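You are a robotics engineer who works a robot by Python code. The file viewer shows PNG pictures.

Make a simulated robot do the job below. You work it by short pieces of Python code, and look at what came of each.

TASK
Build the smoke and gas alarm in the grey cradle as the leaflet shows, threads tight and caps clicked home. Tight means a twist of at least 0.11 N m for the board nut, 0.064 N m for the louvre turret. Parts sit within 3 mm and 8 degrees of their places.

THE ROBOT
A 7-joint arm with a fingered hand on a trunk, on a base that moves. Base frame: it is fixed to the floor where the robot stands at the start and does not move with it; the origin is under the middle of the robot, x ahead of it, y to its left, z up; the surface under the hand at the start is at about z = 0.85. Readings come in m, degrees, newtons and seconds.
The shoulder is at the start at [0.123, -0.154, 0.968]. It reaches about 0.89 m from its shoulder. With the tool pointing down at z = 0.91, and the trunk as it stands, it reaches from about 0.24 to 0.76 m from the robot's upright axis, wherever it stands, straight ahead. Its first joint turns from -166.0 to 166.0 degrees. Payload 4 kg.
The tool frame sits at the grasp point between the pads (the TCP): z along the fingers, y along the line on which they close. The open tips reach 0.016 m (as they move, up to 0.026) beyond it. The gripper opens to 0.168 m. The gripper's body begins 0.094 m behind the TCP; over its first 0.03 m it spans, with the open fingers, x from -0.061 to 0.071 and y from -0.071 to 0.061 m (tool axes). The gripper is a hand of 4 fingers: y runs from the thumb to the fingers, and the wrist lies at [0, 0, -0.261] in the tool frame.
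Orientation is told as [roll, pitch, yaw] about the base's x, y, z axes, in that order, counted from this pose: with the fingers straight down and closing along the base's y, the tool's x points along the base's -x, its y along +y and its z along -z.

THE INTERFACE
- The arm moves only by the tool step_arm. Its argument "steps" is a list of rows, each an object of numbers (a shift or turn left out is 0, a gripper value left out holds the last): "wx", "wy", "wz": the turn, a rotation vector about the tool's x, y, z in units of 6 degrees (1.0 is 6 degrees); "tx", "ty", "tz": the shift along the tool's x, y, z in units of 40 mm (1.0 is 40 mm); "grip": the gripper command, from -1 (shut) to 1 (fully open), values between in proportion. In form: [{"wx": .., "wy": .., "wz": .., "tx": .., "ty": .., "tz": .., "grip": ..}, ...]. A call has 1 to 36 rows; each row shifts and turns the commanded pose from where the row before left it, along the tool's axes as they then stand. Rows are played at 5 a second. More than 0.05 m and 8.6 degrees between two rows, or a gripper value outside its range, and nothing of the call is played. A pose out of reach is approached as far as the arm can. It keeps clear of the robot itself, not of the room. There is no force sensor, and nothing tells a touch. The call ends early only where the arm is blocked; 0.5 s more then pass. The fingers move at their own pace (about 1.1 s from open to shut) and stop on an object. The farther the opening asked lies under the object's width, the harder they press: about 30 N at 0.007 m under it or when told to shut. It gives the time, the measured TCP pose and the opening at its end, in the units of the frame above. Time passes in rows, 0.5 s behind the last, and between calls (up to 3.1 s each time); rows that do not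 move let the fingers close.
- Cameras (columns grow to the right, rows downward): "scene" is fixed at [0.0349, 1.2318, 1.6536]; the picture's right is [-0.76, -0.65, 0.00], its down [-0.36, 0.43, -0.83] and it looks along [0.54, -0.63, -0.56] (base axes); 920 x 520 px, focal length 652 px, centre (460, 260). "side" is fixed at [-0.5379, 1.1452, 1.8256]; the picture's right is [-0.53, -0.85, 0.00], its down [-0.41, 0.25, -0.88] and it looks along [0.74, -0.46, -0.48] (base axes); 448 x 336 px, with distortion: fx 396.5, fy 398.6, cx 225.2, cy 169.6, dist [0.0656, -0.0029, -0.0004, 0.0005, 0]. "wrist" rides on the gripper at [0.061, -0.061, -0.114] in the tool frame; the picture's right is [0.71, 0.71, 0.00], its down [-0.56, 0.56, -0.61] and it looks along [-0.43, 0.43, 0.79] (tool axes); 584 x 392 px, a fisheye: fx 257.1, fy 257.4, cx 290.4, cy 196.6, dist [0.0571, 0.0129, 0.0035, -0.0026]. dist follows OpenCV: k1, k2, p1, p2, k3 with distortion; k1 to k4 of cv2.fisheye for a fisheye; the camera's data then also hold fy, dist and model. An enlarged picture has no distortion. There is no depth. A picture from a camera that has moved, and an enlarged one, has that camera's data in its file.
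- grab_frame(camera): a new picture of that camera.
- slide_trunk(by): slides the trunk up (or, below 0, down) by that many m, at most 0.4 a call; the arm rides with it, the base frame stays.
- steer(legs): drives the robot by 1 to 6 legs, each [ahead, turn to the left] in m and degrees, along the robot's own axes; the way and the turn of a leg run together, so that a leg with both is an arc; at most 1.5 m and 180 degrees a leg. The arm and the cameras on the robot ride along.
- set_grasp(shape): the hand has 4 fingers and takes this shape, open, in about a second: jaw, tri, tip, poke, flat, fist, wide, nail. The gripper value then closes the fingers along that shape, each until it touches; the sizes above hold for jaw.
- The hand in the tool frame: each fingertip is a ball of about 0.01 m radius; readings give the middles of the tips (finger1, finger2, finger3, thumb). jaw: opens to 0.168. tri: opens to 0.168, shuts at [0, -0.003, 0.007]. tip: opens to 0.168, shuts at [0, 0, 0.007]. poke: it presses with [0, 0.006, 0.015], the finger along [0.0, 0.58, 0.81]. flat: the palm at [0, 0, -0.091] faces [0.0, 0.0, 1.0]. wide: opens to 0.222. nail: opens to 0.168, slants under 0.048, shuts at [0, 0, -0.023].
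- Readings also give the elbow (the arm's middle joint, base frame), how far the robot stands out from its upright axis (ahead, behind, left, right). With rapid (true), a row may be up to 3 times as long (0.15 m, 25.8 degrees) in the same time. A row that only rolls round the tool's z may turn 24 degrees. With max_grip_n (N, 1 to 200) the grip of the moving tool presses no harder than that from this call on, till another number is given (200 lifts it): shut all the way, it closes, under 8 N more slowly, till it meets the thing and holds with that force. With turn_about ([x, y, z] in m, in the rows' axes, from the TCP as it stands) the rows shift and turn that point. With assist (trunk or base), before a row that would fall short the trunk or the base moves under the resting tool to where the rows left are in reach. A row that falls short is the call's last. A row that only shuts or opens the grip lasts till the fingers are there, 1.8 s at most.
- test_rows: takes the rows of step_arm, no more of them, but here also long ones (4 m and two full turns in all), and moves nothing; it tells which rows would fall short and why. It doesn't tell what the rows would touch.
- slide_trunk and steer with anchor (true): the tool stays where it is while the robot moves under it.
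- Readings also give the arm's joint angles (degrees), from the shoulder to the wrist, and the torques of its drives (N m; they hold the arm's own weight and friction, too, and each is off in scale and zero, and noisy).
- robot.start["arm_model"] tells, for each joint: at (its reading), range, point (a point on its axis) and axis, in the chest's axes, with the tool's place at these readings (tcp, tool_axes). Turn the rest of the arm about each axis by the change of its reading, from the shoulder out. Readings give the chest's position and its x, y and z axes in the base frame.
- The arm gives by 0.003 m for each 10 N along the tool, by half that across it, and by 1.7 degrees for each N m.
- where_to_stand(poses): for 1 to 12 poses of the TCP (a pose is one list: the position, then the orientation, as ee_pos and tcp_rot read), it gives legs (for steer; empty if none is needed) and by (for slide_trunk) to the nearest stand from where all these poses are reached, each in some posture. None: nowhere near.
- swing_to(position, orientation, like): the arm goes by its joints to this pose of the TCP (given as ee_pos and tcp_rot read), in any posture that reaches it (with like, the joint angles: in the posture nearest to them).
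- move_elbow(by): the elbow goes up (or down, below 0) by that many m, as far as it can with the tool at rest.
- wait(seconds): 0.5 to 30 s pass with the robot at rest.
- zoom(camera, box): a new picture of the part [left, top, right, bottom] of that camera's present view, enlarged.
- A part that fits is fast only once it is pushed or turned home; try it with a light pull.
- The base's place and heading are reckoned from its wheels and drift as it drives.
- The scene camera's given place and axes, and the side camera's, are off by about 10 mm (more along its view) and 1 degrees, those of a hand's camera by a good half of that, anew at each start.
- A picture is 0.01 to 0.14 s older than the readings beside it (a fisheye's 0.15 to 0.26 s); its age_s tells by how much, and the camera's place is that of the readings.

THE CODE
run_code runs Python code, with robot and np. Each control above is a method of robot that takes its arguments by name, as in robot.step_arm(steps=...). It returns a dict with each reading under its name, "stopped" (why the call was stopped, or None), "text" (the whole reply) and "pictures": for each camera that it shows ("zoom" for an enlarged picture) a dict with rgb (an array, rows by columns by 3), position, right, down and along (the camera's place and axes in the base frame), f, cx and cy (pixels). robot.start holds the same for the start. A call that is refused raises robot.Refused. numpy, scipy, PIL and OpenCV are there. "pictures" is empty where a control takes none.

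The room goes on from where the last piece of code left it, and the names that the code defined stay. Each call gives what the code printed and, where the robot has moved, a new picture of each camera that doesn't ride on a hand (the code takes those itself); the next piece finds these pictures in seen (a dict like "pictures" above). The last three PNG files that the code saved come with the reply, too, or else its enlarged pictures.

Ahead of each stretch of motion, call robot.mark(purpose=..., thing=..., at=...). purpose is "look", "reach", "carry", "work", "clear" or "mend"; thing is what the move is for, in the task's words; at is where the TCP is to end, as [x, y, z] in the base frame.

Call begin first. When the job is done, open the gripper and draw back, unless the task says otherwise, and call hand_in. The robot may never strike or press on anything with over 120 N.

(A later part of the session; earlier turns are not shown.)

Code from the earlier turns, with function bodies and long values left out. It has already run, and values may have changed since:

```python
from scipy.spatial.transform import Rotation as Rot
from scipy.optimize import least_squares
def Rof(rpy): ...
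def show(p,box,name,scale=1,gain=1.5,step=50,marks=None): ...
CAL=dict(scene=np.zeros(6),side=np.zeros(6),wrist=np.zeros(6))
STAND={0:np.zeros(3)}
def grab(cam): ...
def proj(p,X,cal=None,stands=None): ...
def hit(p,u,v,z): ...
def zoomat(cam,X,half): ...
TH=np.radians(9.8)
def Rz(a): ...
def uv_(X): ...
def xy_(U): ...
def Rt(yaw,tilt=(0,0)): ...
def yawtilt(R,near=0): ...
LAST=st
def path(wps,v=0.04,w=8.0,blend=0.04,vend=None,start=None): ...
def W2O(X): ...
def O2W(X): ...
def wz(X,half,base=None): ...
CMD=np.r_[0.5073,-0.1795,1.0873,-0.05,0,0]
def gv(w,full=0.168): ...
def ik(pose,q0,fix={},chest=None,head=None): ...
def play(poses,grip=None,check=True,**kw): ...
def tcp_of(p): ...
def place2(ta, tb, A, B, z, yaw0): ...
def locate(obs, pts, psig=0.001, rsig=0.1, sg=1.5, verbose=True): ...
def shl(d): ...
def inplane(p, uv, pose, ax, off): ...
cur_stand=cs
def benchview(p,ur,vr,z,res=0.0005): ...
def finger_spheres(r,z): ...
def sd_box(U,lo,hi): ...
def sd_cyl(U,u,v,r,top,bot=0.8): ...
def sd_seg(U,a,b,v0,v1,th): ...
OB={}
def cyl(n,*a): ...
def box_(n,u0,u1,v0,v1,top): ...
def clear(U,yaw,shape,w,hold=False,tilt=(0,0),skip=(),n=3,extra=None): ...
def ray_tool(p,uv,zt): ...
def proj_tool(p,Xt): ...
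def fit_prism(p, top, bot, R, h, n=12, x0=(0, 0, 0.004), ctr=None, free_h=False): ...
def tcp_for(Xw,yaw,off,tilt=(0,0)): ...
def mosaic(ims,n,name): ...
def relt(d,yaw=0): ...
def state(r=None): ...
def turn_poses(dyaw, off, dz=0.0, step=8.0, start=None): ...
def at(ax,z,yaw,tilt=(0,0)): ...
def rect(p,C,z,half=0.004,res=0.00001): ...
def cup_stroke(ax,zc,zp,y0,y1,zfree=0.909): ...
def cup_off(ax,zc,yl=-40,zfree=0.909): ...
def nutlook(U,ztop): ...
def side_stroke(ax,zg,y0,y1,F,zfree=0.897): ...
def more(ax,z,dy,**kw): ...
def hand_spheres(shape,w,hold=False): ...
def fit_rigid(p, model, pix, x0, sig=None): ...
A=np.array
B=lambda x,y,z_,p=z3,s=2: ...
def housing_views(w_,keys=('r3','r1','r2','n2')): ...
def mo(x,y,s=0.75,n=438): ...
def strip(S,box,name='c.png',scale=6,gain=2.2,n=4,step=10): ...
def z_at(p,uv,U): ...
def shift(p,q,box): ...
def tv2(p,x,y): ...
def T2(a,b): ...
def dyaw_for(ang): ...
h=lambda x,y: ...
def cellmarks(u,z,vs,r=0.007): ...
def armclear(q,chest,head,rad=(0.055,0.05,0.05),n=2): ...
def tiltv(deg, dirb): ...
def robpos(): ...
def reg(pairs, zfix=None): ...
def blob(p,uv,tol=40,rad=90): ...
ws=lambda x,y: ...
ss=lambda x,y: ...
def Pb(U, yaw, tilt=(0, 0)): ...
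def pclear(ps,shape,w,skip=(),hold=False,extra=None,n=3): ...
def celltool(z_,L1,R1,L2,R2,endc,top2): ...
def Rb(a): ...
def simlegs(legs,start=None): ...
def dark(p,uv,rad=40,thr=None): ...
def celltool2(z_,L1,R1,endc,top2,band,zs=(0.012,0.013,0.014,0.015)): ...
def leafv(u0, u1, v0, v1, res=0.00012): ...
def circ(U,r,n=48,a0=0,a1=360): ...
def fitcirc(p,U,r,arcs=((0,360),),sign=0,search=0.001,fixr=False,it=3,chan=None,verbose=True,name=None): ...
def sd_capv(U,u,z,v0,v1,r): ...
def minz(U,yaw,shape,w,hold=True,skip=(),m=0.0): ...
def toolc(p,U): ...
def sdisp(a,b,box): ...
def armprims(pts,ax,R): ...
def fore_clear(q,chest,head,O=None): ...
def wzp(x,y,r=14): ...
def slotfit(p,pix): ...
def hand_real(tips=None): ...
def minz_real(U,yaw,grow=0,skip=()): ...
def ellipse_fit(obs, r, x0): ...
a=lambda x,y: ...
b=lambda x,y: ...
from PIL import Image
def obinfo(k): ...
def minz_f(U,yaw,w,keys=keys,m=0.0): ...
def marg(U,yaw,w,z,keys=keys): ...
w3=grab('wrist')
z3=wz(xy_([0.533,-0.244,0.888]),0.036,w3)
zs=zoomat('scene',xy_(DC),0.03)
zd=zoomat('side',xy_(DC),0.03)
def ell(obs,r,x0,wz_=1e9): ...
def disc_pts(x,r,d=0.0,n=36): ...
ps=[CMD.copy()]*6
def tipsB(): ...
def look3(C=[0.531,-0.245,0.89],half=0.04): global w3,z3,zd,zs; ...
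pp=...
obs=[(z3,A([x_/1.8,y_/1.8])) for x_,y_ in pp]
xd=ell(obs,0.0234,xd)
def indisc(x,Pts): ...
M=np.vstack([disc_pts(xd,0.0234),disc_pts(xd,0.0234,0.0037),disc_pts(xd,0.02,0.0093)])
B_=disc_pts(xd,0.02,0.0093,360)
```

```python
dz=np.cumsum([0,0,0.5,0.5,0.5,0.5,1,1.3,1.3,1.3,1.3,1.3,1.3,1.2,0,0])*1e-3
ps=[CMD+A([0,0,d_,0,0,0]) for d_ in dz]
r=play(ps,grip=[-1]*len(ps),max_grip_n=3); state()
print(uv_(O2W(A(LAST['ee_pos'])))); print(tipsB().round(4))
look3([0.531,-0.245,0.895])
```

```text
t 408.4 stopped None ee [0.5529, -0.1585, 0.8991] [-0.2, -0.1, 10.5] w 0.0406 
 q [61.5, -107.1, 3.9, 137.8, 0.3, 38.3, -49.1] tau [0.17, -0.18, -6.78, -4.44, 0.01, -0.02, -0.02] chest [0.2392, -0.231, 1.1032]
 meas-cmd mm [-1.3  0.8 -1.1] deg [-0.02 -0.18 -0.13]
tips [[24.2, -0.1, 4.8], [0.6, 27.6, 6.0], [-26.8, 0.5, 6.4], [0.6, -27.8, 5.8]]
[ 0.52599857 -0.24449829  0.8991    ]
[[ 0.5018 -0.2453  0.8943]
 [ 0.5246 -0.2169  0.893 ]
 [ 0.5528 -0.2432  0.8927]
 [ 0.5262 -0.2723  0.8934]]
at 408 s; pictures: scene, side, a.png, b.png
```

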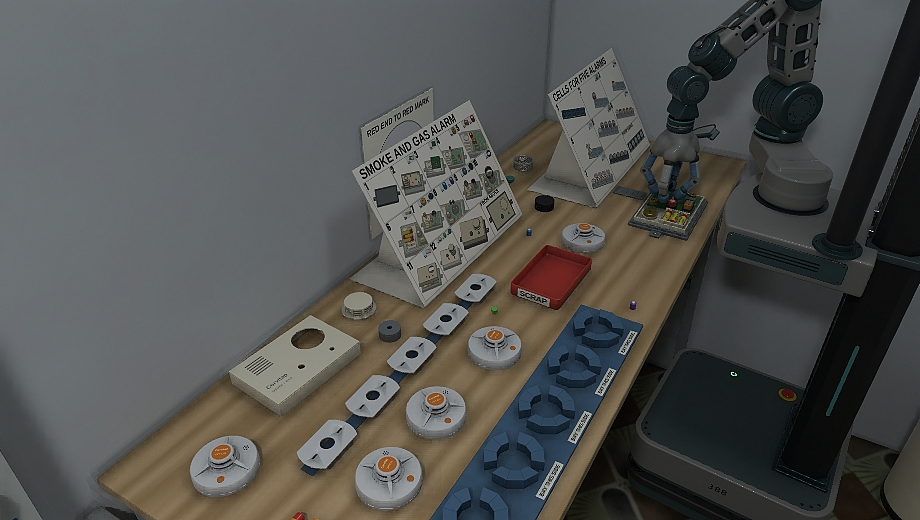

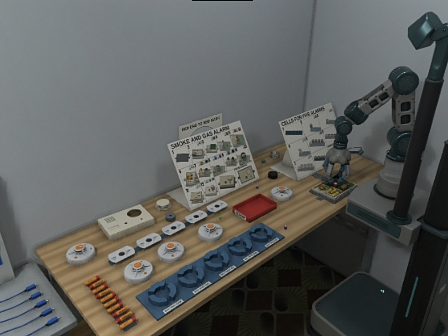

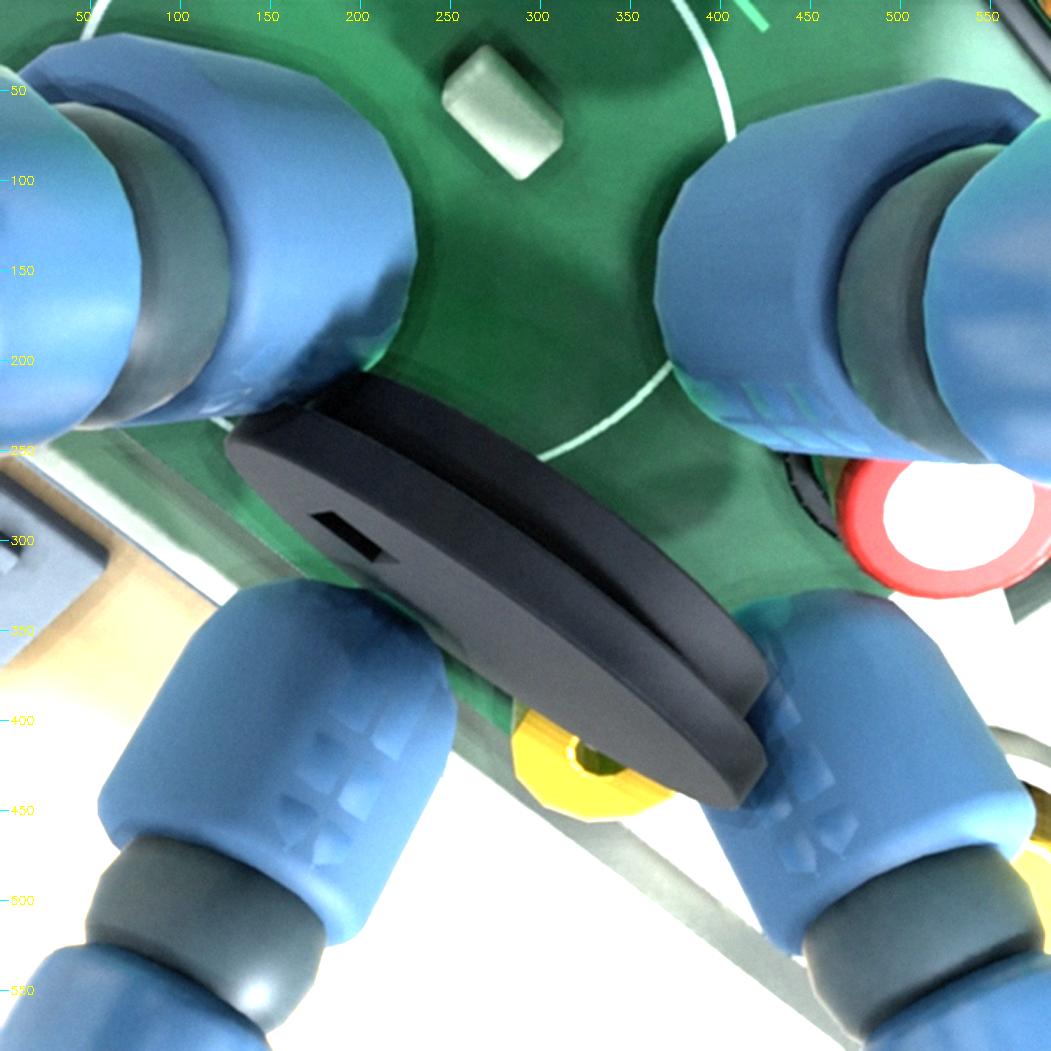

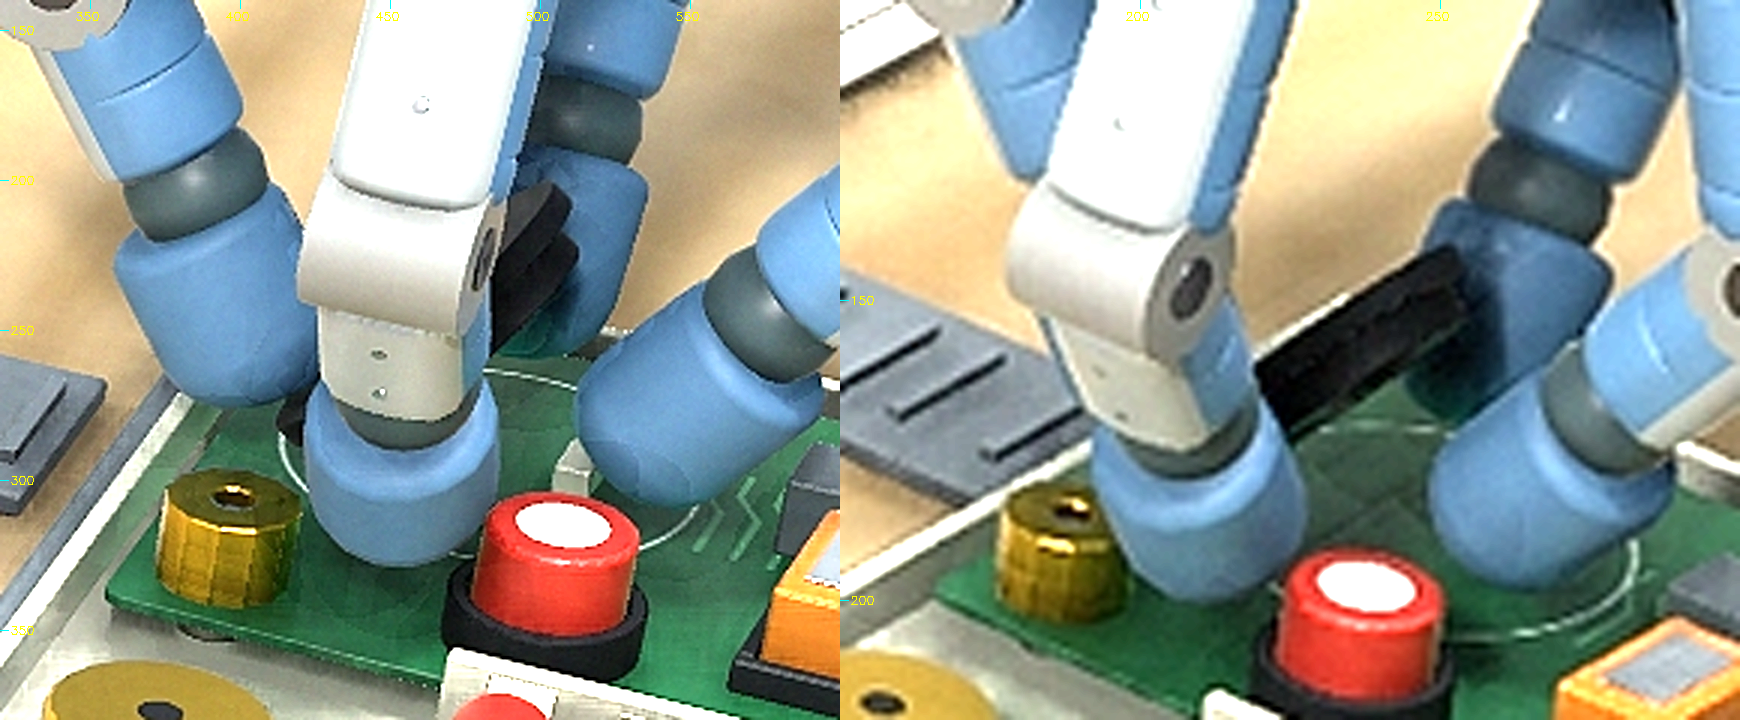

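```python
z4=wz(xy_([0.534,-0.245,0.903]),0.028,w3)
show(z4,[0,0,2000,2000],'a.png',scale=1.8,gain=3.6)
print(z4['rgb'].shape)
```

```text
(584, 584, 3)
at 408 s; pictures: a.png
```

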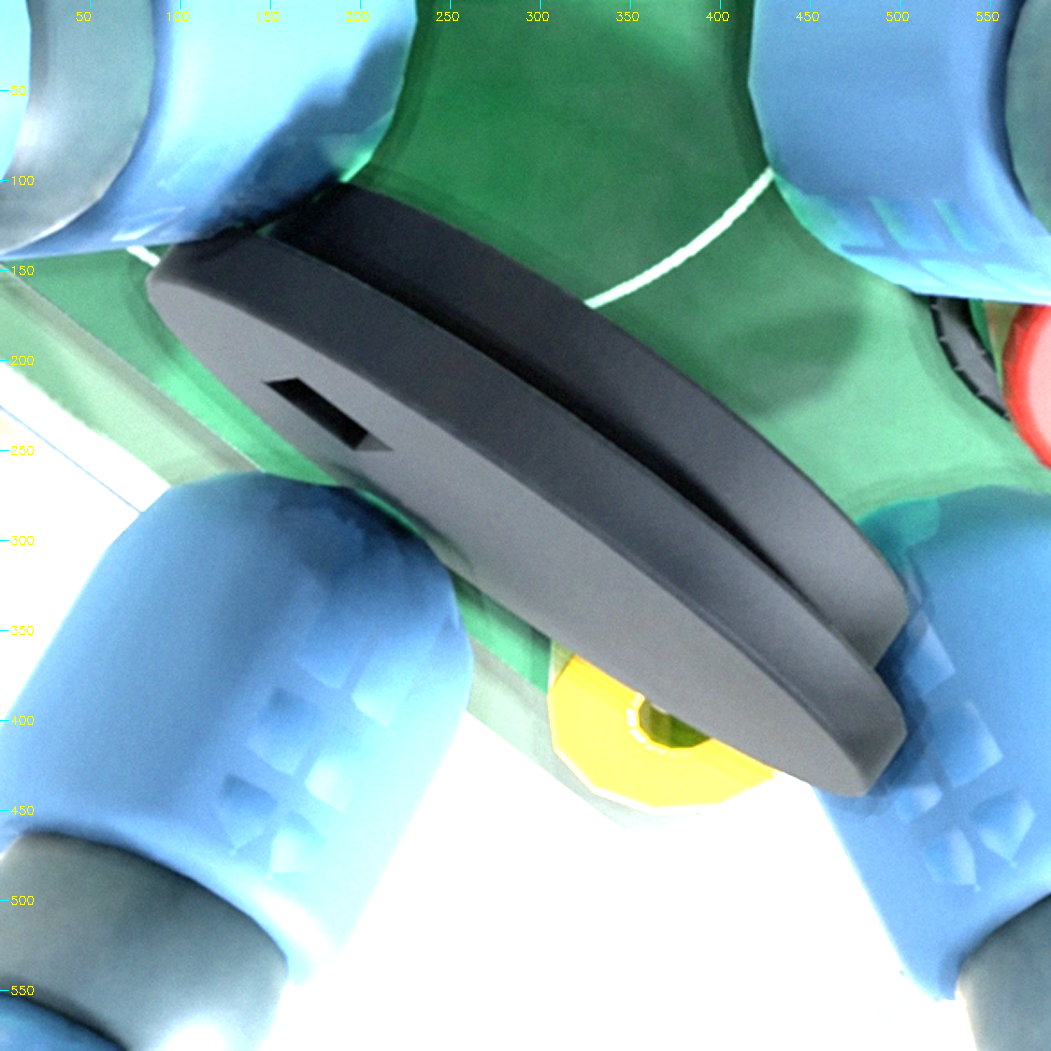

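```python
def fitdisc(obs,x0):
    # obs: (view, px, ring) ring 0 flange outer edge, 1 flange inner edge, 2 boss edge
    rings=[(0.0234,0.0),(0.0234,0.0037),(0.020,0.0093)]
    def f(x):
        out=[]; cache={}
        for p,uv,k in obs:
            if (id(p),k) not in cache: cache[id(p),k]=proj(p,disc_pts(x,rings[k][0],rings[k][1],1440)@Rz(TH).T)
            q=cache[id(p),k]; d=np.linalg.norm(q-uv,axis=1); i=d.argmin(); t_=q[(i+1)%1440]-q[i-1]; t_/=np.linalg.norm(t_); e=uv-q[i]; out.append(t_[0]*e[1]-t_[1]*e[0])
        return A(out)
    s=least_squares(f,x0,x_scale=[1e-3]*3+[.02]*2); n=Rot.from_rotvec([s.x[3],s.x[4],0]).apply([0,0,1])
    print(s.x[:3].round(4),'tilt',np.degrees(np.arccos(n[2])).round(1),'normal az',np.degrees(np.arctan2(n[1],n[0])).round(1),'rms',np.sqrt((s.fun**2).mean()).round(2)); return s.x
p0=[(148,287),(160,279),(200,287),(300,335),(400,390),(500,457),(600,530),(700,612),(800,702),(850,760),(864,790),(840,796),(780,772),(700,729),(600,667),(480,590),(330,475),(240,395),(175,330)]
p1=[(260,235),(350,280),(450,340),(550,412),(650,485),(750,565),(850,650),(895,700),(905,735)]
p2=[(350,182),(420,206),(500,250),(600,310),(700,385),(800,468),(870,545),(903,595)]
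obs=[(z4,A(p)/1.8,0) for p in p0]+[(z4,A(p)/1.8,1) for p in p1]+[(z4,A(p)/1.8,2) for p in p2]
xd=fitdisc(obs,A([0.534,-0.245,0.903,0,0.95]))
print('lowest',disc_pts(xd,0.0234,0.0037)[:,2].min(),disc_pts(xd,0.02,0.0093)[:,2].min(),'highest',disc_pts(xd,0.0234)[:,2].max())
print((indisc(xd,tipsB())*1000).round(1))
def onface(x,p,uv,d=0.0):
    n=Rot.from_rotvec([x[3],x[4],0]).apply([0,0,1]); a_=uv_(hit(p,uv[0],uv[1],0.9)); b_=uv_(hit(p,uv[0],uv[1],0.8)); t_=((x[:3]-d*n-a_)@n)/((b_-a_)@n); return a_+t_*(b_-a_)
SL=indisc(xd,[onface(xd,z4,A(p)/1.8) for p in [(263,382),(298,378),(395,450),(355,449)]]); print((SL*1000).round(1),np.degrees(np.arctan2(*SL.mean(0)[:2][::-1])))
M=np.vstack([disc_pts(xd,0.0234),disc_pts(xd,0.0234,0.0037),disc_pts(xd,0.02,0.0093)])
show(z4,[0,0,2000,2000],'a.png',scale=1.5,gain=3.2,marks=proj(z4,M@Rz(TH).T))
```

```text
[ 0.5365 -0.2448  0.9023] tilt 52.7 normal az 0.6 rms 1.91
lowest 0.8814894970697859 0.8807954268818442 highest 0.9209383818661026
[[-14.6  -0.3 -32.5]
 [  0.1  28.  -14.9]
 [ 17.5   1.6   7.1]
 [  1.  -27.4 -13.9]]
[[  9.  -13.6   0. ]
 [ -1.  -15.4  -0. ]
 [ -2.8  -9.5  -0. ]
 [  6.8  -7.8  -0. ]] -75.4995291580879
at 408 s; pictures: a.png
```

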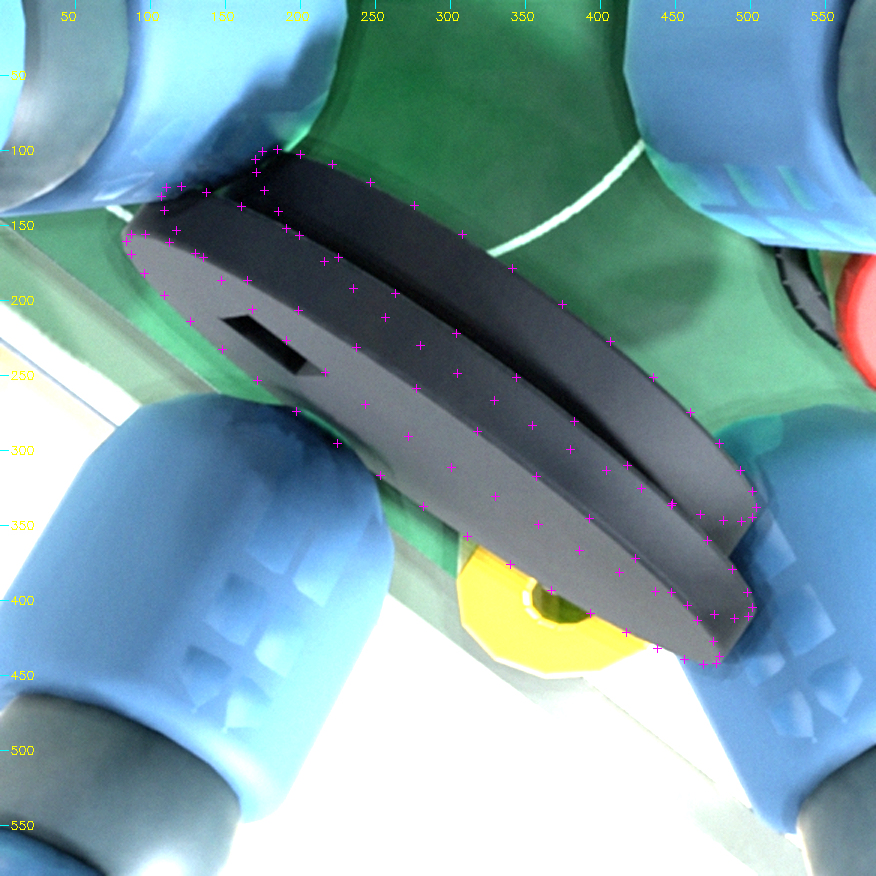

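```python
def tool_bench(r=None):
    r=r or LAST; return uv_(O2W(A(r['ee_pos']))), Rz(-TH+STAND[cur_stand][2])@Rof(r['tcp_rot'])
def disc_in_tool(x):
    o,Rb_=tool_bench(); Rd=Rot.from_rotvec([x[3],x[4],0]).as_matrix(); return Rb_.T@(x[:3]-o), Rb_.T@Rd
Dt=disc_in_tool(xd); print(Dt[0].round(4))
def pose_from_bench(o,Rb_,near=0):
    Rw=Rz(TH-STAND[cur_stand][2])@Rb_; y,t=yawtilt(Rw,near); return np.r_[W2O(xy_(o)),y,t]
def Rdisc(theta,az,roll): return Rz(np.radians(az))@Rot.from_euler('y',theta,degrees=True).as_matrix()@Rz(np.radians(roll))
def stand_pose(theta,az,roll,piv,drop,near=-60):
    Rd=Rdisc(theta,az,roll); low=Rdisc(theta,az,0)@A([0.0234,0,-0.0037]); c=A([piv[0],piv[1],0.8723+drop])-low
    Rb_=Rd@Dt[1].T; o=c-Rb_@Dt[0]; return pose_from_bench(o,Rb_,near),o,Rb_,c,Rd
SEAT=A([0.5243,-0.2668]); eb=A([np.cos(np.radians(97)),np.sin(np.radians(97))]); el=A([eb[1],-eb[0]])
PIV=SEAT+0.0265*eb+0.0075*el; print(PIV)
def hand_clear(o,Rb_,S,N,keys,n=4):
    C=o+S[:,:3]@Rb_.T; return sorted((round(float((OB[k](C)-S[:,3]).min())*1000,1),k,N[(OB[k](C)-S[:,3]).argmin()]) for k in keys)[:n]
K2=['wallF','wallR','relay','csock','nut1','nut2','redS','orangeS','peg','board','bayR','L2','rack','piezoS']
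for th in (78,82):
  for roll in (-5,):
    for drop in (0.004,0.006,0.008):
        Q,o,Rb_,c,Rd=stand_pose(th,281,roll,PIV,drop)
        print(th,roll,drop,o.round(4),Q[3:].round(1)); print('  held',hand_clear(o,Rb_,*hand_real(),K2)); print('  open',hand_clear(o,Rb_,*hand_spheres('jaw',0.052),K2))
Q,o,Rb_,c,Rd=stand_pose(82,281,-5,PIV,0.008)
print((o+A(LAST['fingertips'])@Rb_.T).round(4))
print('slot',(Rd@A([0.003,-0.0116,0])).round(4))
q0=A(LAST['joint angles'])
for j1 in (60,80,100,110,120,140):
    q,e=ik(Q,A([j1,-120,0,130,0,20,20]),fix={0:j1}); print(q.round(0),round(e,2))
```

```text
[-0.0105 -0.0006 -0.0032]
[ 0.52851456 -0.23958351]
78 -5 0.004 [ 0.5269 -0.2275  0.9015] [-70.9  22.5  12.2]
  held [(-1.8, 'redS', 'th9'), (0.2, 'nut1', 'f29'), (1.6, 'board', 'f38'), (8.7, 'peg', 'f38')]
  open [(-2.2, 'board', 'f38'), (-0.3, 'nut1', 'f29'), (0.0, 'redS', 'th9'), (6.5, 'orangeS', 'th8')]
78 -5 0.006 [ 0.5269 -0.2275  0.9035] [-70.9  22.5  12.2]
  held [(0.2, 'redS', 'th9'), (2.2, 'nut1', 'f29'), (3.6, 'board', 'f38'), (9.7, 'peg', 'f38')]
  open [(-0.2, 'board', 'f38'), (1.6, 'nut1', 'f29'), (1.6, 'redS', 'th9'), (7.6, 'peg', 'f38')]
78 -5 0.008 [ 0.5269 -0.2275  0.9055] [-70.9  22.5  12.2]
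  held [(2.2, 'redS', 'th9'), (4.2, 'nut1', 'f29'), (5.6, 'board', 'f38'), (10.9, 'peg', 'f38')]
  open [(1.8, 'board', 'f38'), (3.3, 'redS', 'th9'), (3.4, 'nut1', 'f29'), (8.5, 'peg', 'f38')]
82 -5 0.004 [ 0.5272 -0.2293  0.9023] [-70.8  26.2  13.6]
  held [(-0.8, 'redS', 'th9'), (0.5, 'board', 'f38'), (1.1, 'nut1', 'f29'), (8.1, 'peg', 'f38')]
  open [(-3.8, 'board', 'f38'), (0.8, 'nut1', 'f29'), (1.2, 'redS', 'th9'), (6.5, 'peg', 'f38')]
82 -5 0.006 [ 0.5272 -0.2293  0.9043] [-70.8  26.2  13.6]
  held [(1.2, 'redS', 'th9'), (2.5, 'board', 'f38'), (3.1, 'nut1', 'f29'), (9.0, 'peg', 'f38')]
  open [(-1.8, 'board', 'f38'), (2.6, 'nut1', 'f29'), (2.8, 'redS', 'th9'), (7.1, 'peg', 'f38')]
82 -5 0.008 [ 0.5272 -0.2293  0.9063] [-70.8  26.2  13.6]
  held [(3.2, 'redS', 'th9'), (4.5, 'board', 'f38'), (5.1, 'nut1', 'f29'), (10.1, 'peg', 'f38')]
  open [(0.2, 'board', 'f38'), (4.5, 'nut1', 'f29'), (4.5, 'redS', 'th9'), (7.8, 'peg', 'f38')]
[[ 0.523  -0.2062  0.9139]
 [ 0.5532 -0.2205  0.8994]
 [ 0.5304 -0.2493  0.8876]
 [ 0.4991 -0.2315  0.9035]]
slot [-0.0115 -0.0025 -0.002 ]
[ 60. -69.   8. 144. -34.  30.  13.] 0.0
[ 80. -91.  18. 130. -35.  33.  18.] 0.0
[ 100. -109.   27.  115.  -38.   39.   20.] 0.0
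[ 110. -117.   31.  107.  -40.   42.   21.] 0.0
[ 120. -124.   35.  100.  -43.   46.   22.] 0.0
[ 140. -135.   45.   84.  -53.   54.   25.] 11.13
at 408 s; pictures: none, as the robot has not moved
```

```python
Q,o,Rb_,c,Rd=stand_pose(79,281,-5,PIV,0.0065); print(o,Q)
QS=Q.copy(); H=Q+A([0,0,0.007,0,0,0])
W1=CMD+(H-CMD)*0.12; W1[2]=0.911; W2=CMD+(H-CMD)*0.7; W2[2]=0.916
ps=path([W1,W2,H],v=0.006,w=7,blend=0.004)
S_,N_=hand_real()
def bench_of(Qp): return uv_(O2W(Qp[:3])), Rz(-TH+STAND[cur_stand][2])@Rt(Qp[3],Qp[4:6])
print(len(ps),[hand_clear(*bench_of(p_),S_,N_,K2,1)[0][:2] for p_ in ps])
robot.mark(purpose='mend',thing='chamber base',at=[float(x) for x in QS[:3]])
r=play(ps,grip=-1,max_grip_n=3); state(); print(tool_bench()[0].round(4)); print(tipsB().round(4))
w3=grab('wrist'); z3=wz(xy_([0.526,-0.24,0.895]),0.055,w3); show(z3,[0,0,2000,2000],'a.png',scale=1.8,gain=2.6)
zs=zoomat('scene',xy_([0.531,-0.245,0.895]),0.03); zd=zoomat('side',xy_([0.531,-0.245,0.895]),0.03)
i1=show(zs,[320,140,600,380],None,scale=3,gain=3.5); i2=show(zd,[150,100,300,220],None,scale=6,gain=3.2); Image.fromarray(np.hstack([i1,i2])).save('b.png')
```

```text
[ 0.52697054 -0.22795206  0.90421409] [  0.55132217  -0.14200052   0.90421409 -70.88697364  23.42901643
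  12.54157775]
15 [(4.5, 'redS'), (5.7, 'redS'), (7.2, 'redS'), (8.4, 'redS'), (10.1, 'redS'), (11.7, 'redS'), (13.4, 'redS'), (15.1, 'redS'), (14.9, 'redS'), (12.6, 'redS'), (10.7, 'redS'), (9.1, 'redS'), (8.1, 'redS'), (7.9, 'redS'), (8.0, 'redS')]
t 411.9 stopped None ee [0.5512, -0.1419, 0.9104] [-4.6, 26.2, -72.2] w 0.0405 
 q [74.3, -88.8, 12.7, 132.6, -32.2, 34.0, 20.0] tau [-0.27, 0.19, -8.14, -4.11, -1.09, -0.06, -0.04] chest [0.2385, -0.2316, 1.1019]
 meas-cmd mm [-0.1  0.1 -0.8] deg [-0.24  0.01 -0.01]
tips [[24.2, -0.1, 4.8], [0.6, 27.6, 6.0], [-26.4, 0.5, 6.3], [-0.8, -28.3, 5.9]]
[ 0.5269 -0.2278  0.9104]
[[ 0.5227 -0.2044  0.9168]
 [ 0.5529 -0.2195  0.9033]
 [ 0.5301 -0.2485  0.8931]
 [ 0.4984 -0.2314  0.9068]]
at 412 s; pictures: scene, side, a.png, b.png
```

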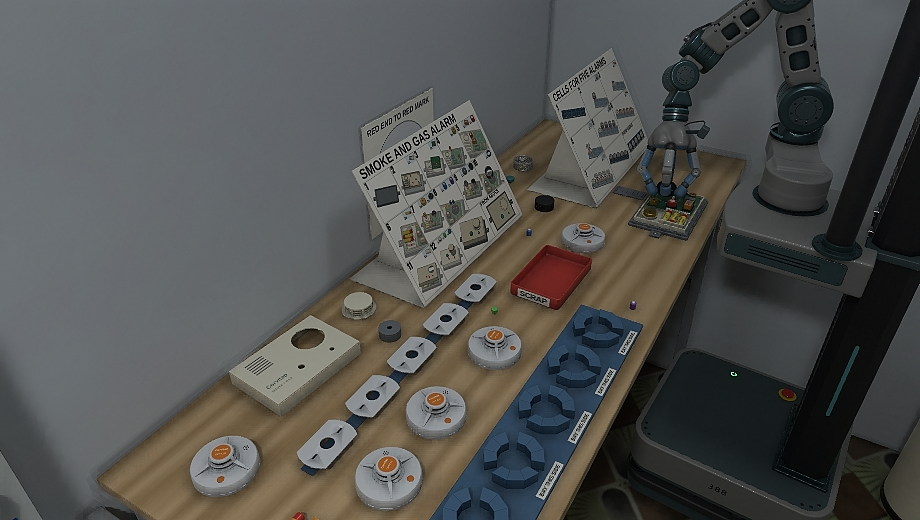

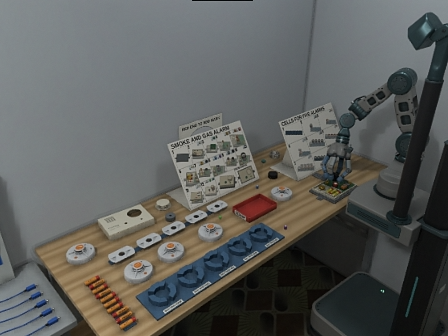

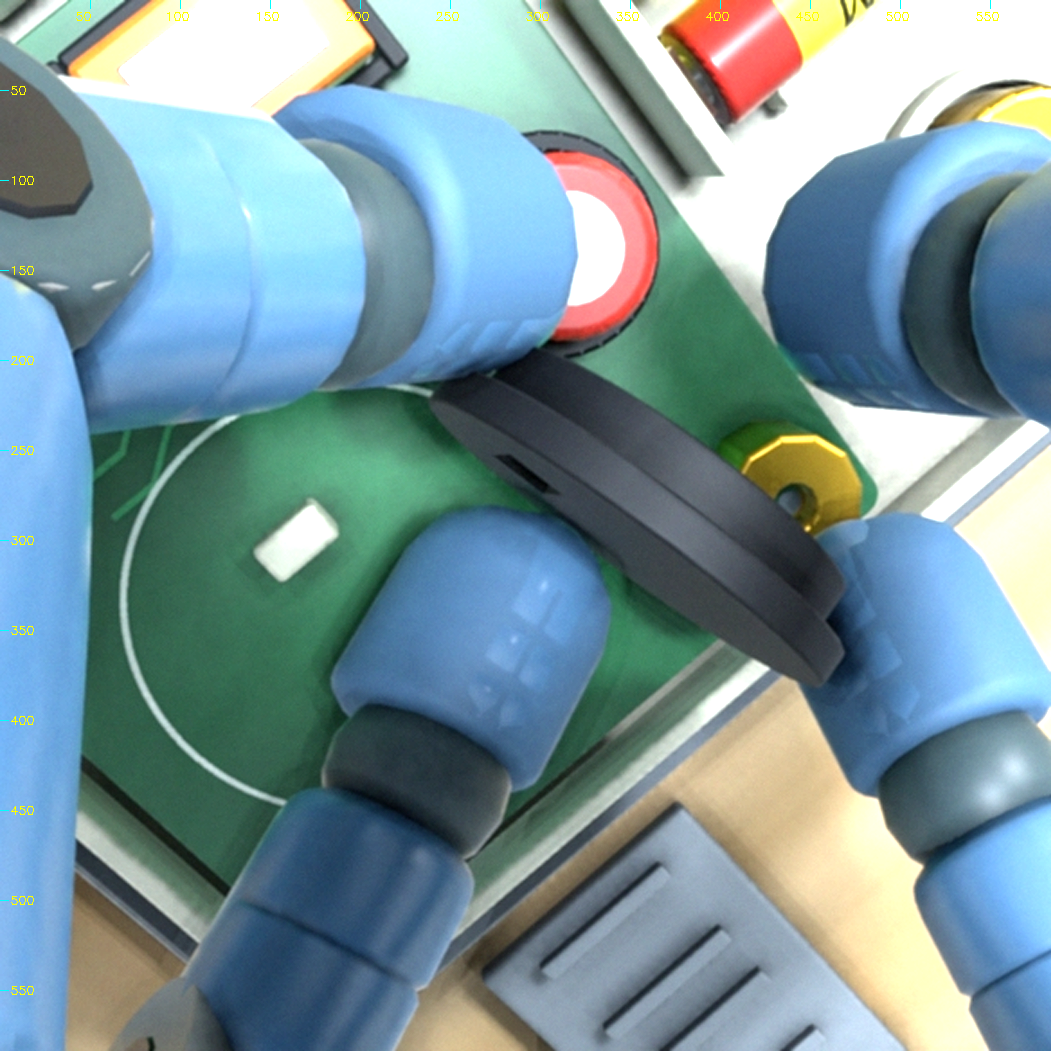

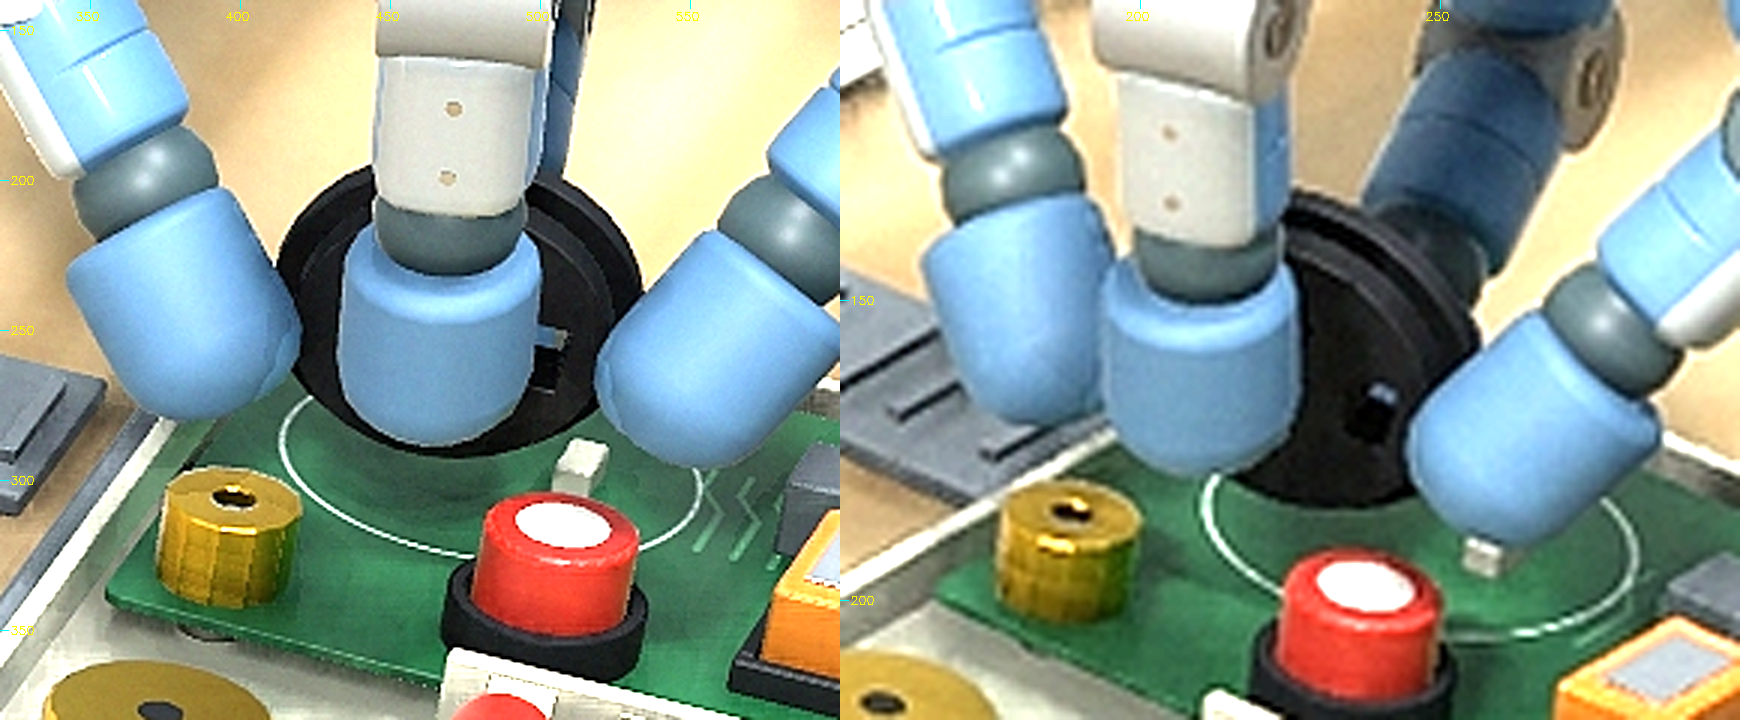

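```python
Uw,rw=fitcirc(z3,[0.5243,-0.2668,0.8723],0.0285,arcs=((175,290),),sign=-1,search=0.003)
Uw2,rw2=fitcirc(z3,[Uw[0],Uw[1],0.8723],0.02787,arcs=((175,290),),sign=-1,search=0.001,fixr=True)
Ur,rr=fitcirc(z3,[0.5049,-0.2228,0.890],0.006,arcs=((0,130),),sign=-1,search=0.003,chan=[0,1,0],fixr=True)
Ur2,rr2=fitcirc(z3,[Ur[0],Ur[1],0.890],0.0095,arcs=((0,140),),sign=-1,search=0.001,chan=[1,0,0])
print('nut top edge',[uv_(hit(z3,x_/1.8,y_/1.8,0.884)).round(4) for x_,y_ in [(743,470),(778,436),(815,436),(848,457),(862,492)]])
print('peg',np.mean([uv_(hit(z3,x_/1.8,y_/1.8,0.8763)) for x_,y_ in [(255,552),(311,505),(338,533),(282,581)]],0).round(4))
z4=wz(xy_([0.527,-0.235,0.908]),0.028,w3); show(z4,[0,0,2000,2000],'a.png',scale=1.8,gain=3.6)
```

```text
c [ 0.52447 -0.2644   0.8723 ] D mm 56.06 med res 0.01 inl 1.0
c [ 0.52436 -0.26456  0.8723 ] D mm 55.74 med res 0.021 inl 1.0
c [ 0.50467 -0.21892  0.89   ] D mm 12.0 med res 0.004 inl 1.0
c [ 0.5045  -0.21913  0.89   ] D mm 20.03 med res 0.039 inl 1.0
nut top edge [array([ 0.5391, -0.2182,  0.884 ]), array([ 0.5387, -0.2123,  0.884 ]), array([ 0.5418, -0.2087,  0.884 ]), array([ 0.5467, -0.207 ,  0.884 ]), array([ 0.5515, -0.2082,  0.884 ])]
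peg [ 0.5127 -0.2642  0.8763]
at 412 s; pictures: a.png
```

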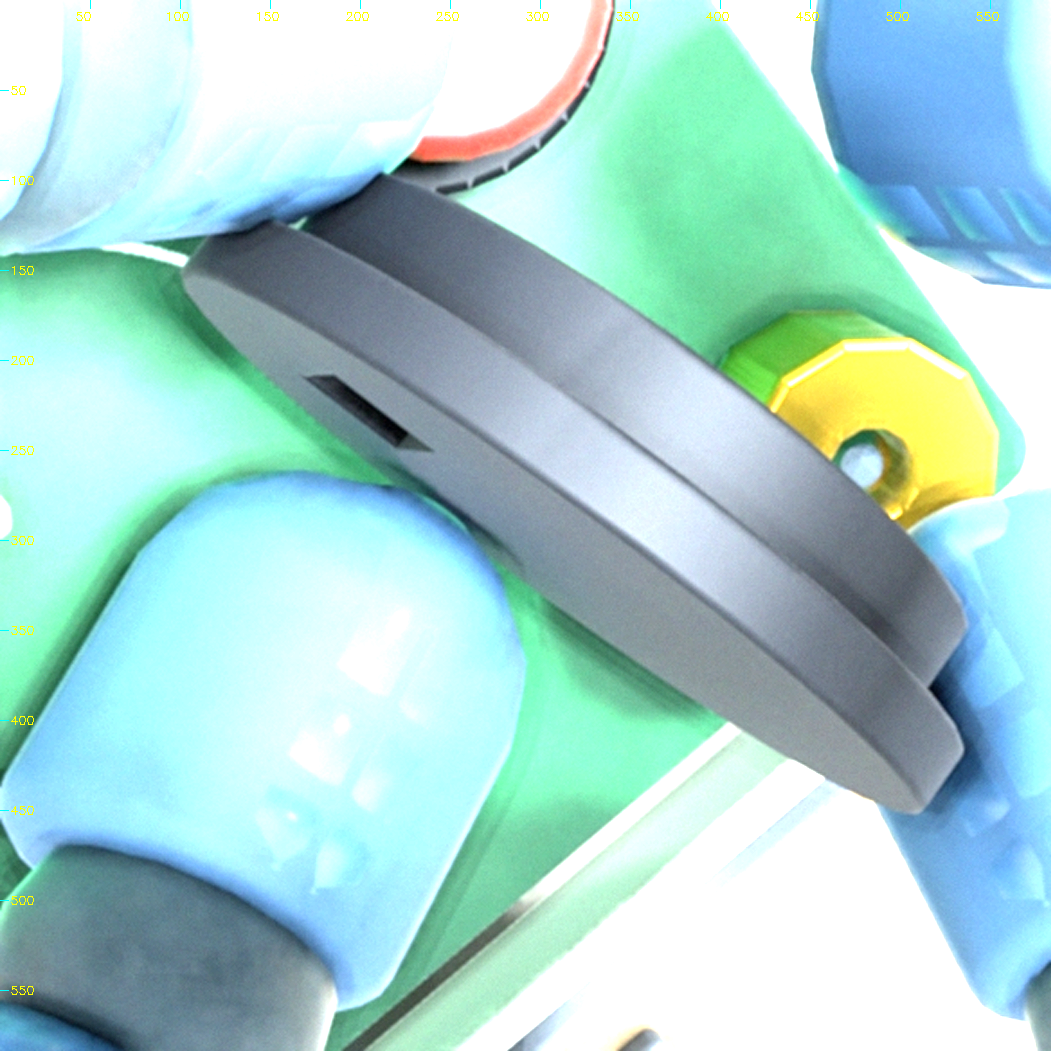

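```python
p0=[(183,277),(200,277),(260,302),(350,355),(450,418),(550,485),(650,558),(750,636),(850,720),(905,780),(921,808),(900,811),(850,790),(780,752),(700,700),(600,630),(520,572),(400,478),(300,395),(220,325)]
p1=[(300,228),(400,280),(500,345),(600,415),(700,490),(800,570),(900,657),(950,715)]
p2=[(400,177),(480,213),(560,258),(650,318),(720,370),(800,436),(880,505),(940,570)]
obs=[(z4,A(p)/1.8,0) for p in p0]+[(z4,A(p)/1.8,1) for p in p1]+[(z4,A(p)/1.8,2) for p in p2]
o,Rb_=tool_bench(); rv=Rot.from_matrix(Rdisc(79,281,0)@Rz(np.radians(-281))).as_rotvec()
xd=fitdisc(obs,np.r_[o+Rb_@Dt[0],rv[:2]])
L_=disc_pts(xd,0.0234,0.0037,720); print('low point',L_[L_[:,2].argmin()].round(4))
print((indisc(xd,tipsB())*1000).round(1), disc_in_tool(xd)[0].round(4))
SL=A([onface(xd,z4,A(p)/1.8) for p in [(305,378),(335,374),(433,451),(397,446)]]); print((SL.mean(0)-xd[:3]).round(4))
```

```text
[ 0.5272 -0.2352  0.9119] tilt 80.6 normal az -78.9 rms 1.36
low point [ 0.5272 -0.2354  0.8882]
[[ -0.4  10.  -29.9]
 [ 29.   -1.2 -11.7]
 [  4.3 -20.3  10.3]
 [-26.3  -8.8 -10. ]] [-0.0059 -0.0012 -0.0045]
[-0.0115 -0.0027 -0.0024]
at 412 s; pictures: none, as the robot has not moved
```

```python
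print(CAL)
o_,R_=tcp_of(z4); print(uv_(o_).round(4), tool_bench()[0].round(4))
zs=zoomat('scene',xy_([0.531,-0.245,0.895]),0.03)
M=np.vstack([disc_pts(xd,0.0234,0.0037),disc_pts(xd,0.02,0.0093),tipsB(),[[0.5049,-0.2228,0.890],[0.5473,-0.2185,0.884]]])
show(zs,[320,140,600,380],'b.png',scale=4,gain=3.5,marks=proj(zs,M@Rz(TH).T))
show(z3,[0,0,2000,2000],'a.png',scale=1.6,gain=2.2,marks=proj(z3,M@Rz(TH).T))
```

```text
{'scene': array([ 0.00498871,  0.00020559, -0.007821  , -0.00645952, -0.00802257,
        0.00743159]), 'side': array([-0.00432694, -0.00088354, -0.00280073,  0.00313044,  0.00637627,
        0.00501829]), 'wrist': array([ 0.00021719,  0.0066916 ,  0.00478158,  0.00354032, -0.00202953,
        0.00234464])}
[ 0.526  -0.2261  0.9118] [ 0.5269 -0.2278  0.9104]
at 412 s; pictures: b.png, a.png
```

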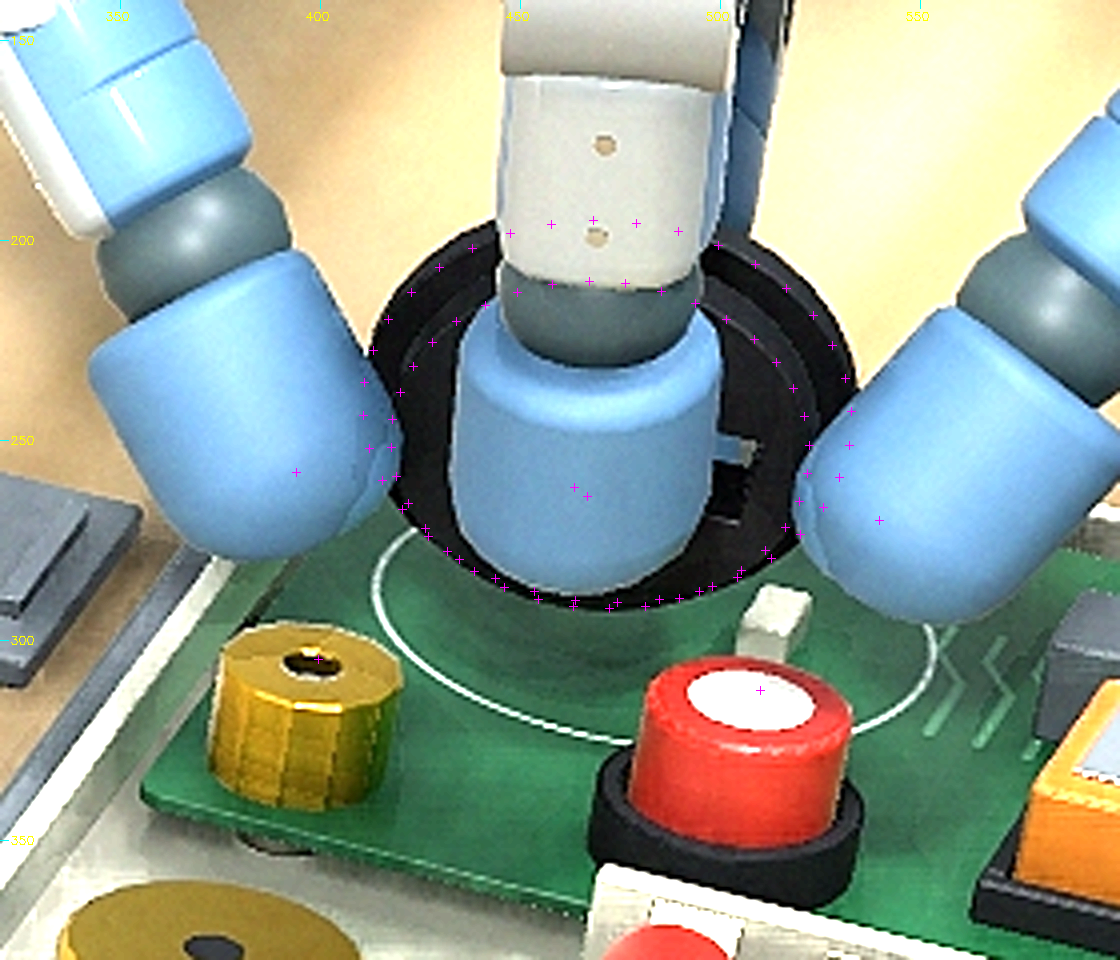

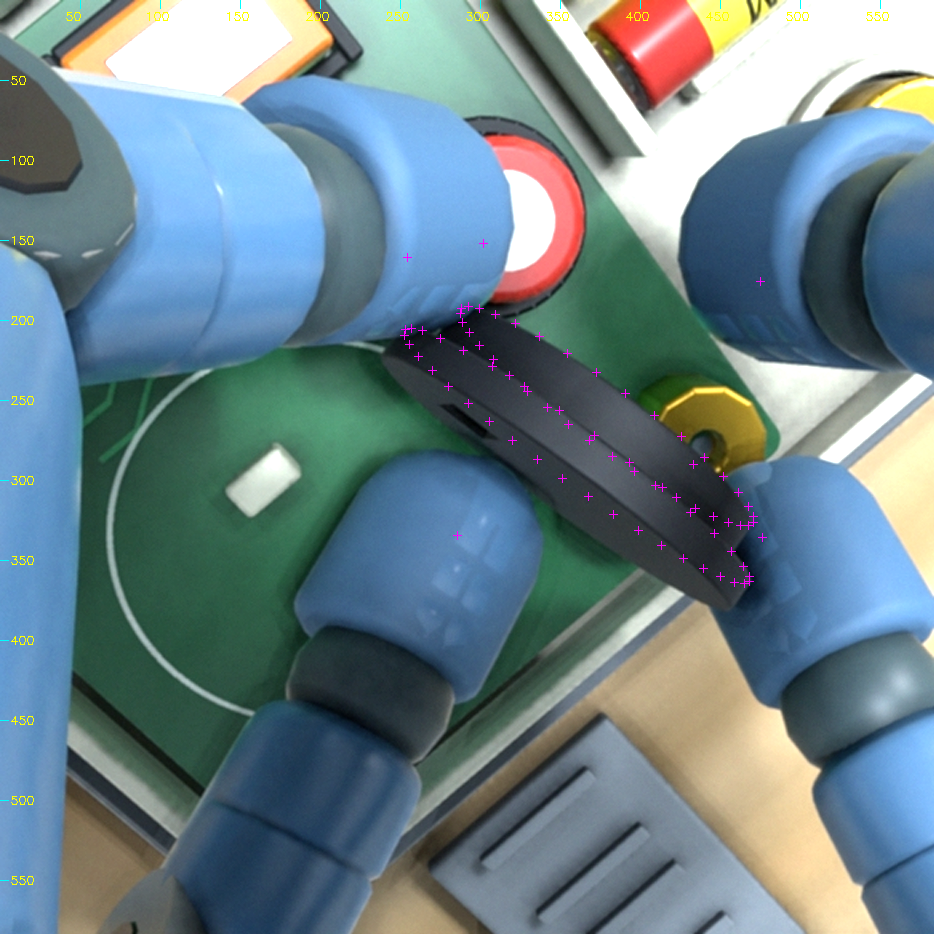

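```python
d1=xy_([0.001,-0.0008,0]); d1=Rz(-STAND[cur_stand][2])@d1
C0=CMD.copy()
ps=[C0+np.r_[d1*f_+A([0,0,dz_]),0,0,0] for f_,dz_ in [(0.5,-0.003),(1,-0.006),(1,-0.0075),(1,-0.0075),(1,-0.0075)]]
r=play(ps,grip=-1,max_grip_n=3)
w3=grab('wrist'); print(uv_(tcp_of(w3)[0]).round(4))
Ur,rr=fitcirc(wz(xy_([0.515,-0.24,0.885]),0.05,w3),[0.5046,-0.219,0.890],0.006,arcs=((30,130),),sign=-1,search=0.003,chan=[0,1,0],fixr=True)
def look3(C=[0.527,-0.24,0.892],half=0.05):
    global w3,z3,zs,zd
    w3=grab('wrist'); z3=wz(xy_(C),half,w3); show(z3,[0,0,2000,2000],'a.png',scale=1.8,gain=2.6)
    zs=zoomat('scene',xy_(C),0.03); zd=zoomat('side',xy_(C),0.03)
    i1=show(zs,[320,140,600,380],None,scale=3,gain=3.5); i2=show(zd,[150,100,300,220],None,scale=6,gain=3.2)
    Image.fromarray(np.hstack([i1,i2])).save('b.png')
look3()
```

```text
t 413.1 stopped None ee [0.552, -0.1429, 0.9015] [-4.5, 26.2, -71.9] w 0.0396 
 q [74.3, -88.5, 14.2, 132.9, -31.7, 32.6, 18.5] tau [0.47, -0.23, -9.07, -3.62, -1.18, -0.13, 0.02] chest [0.2385, -0.2316, 1.1019]
 meas-cmd mm [-0.4 -0.3 -2.2] deg [ 0.03 -0.03  0.01]
[ 0.5281 -0.2293  0.9028]
c [ 0.50601 -0.22121  0.89   ] D mm 12.0 med res 0.0 inl 1.0
at 413 s; pictures: scene, side, a.png, b.png
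```

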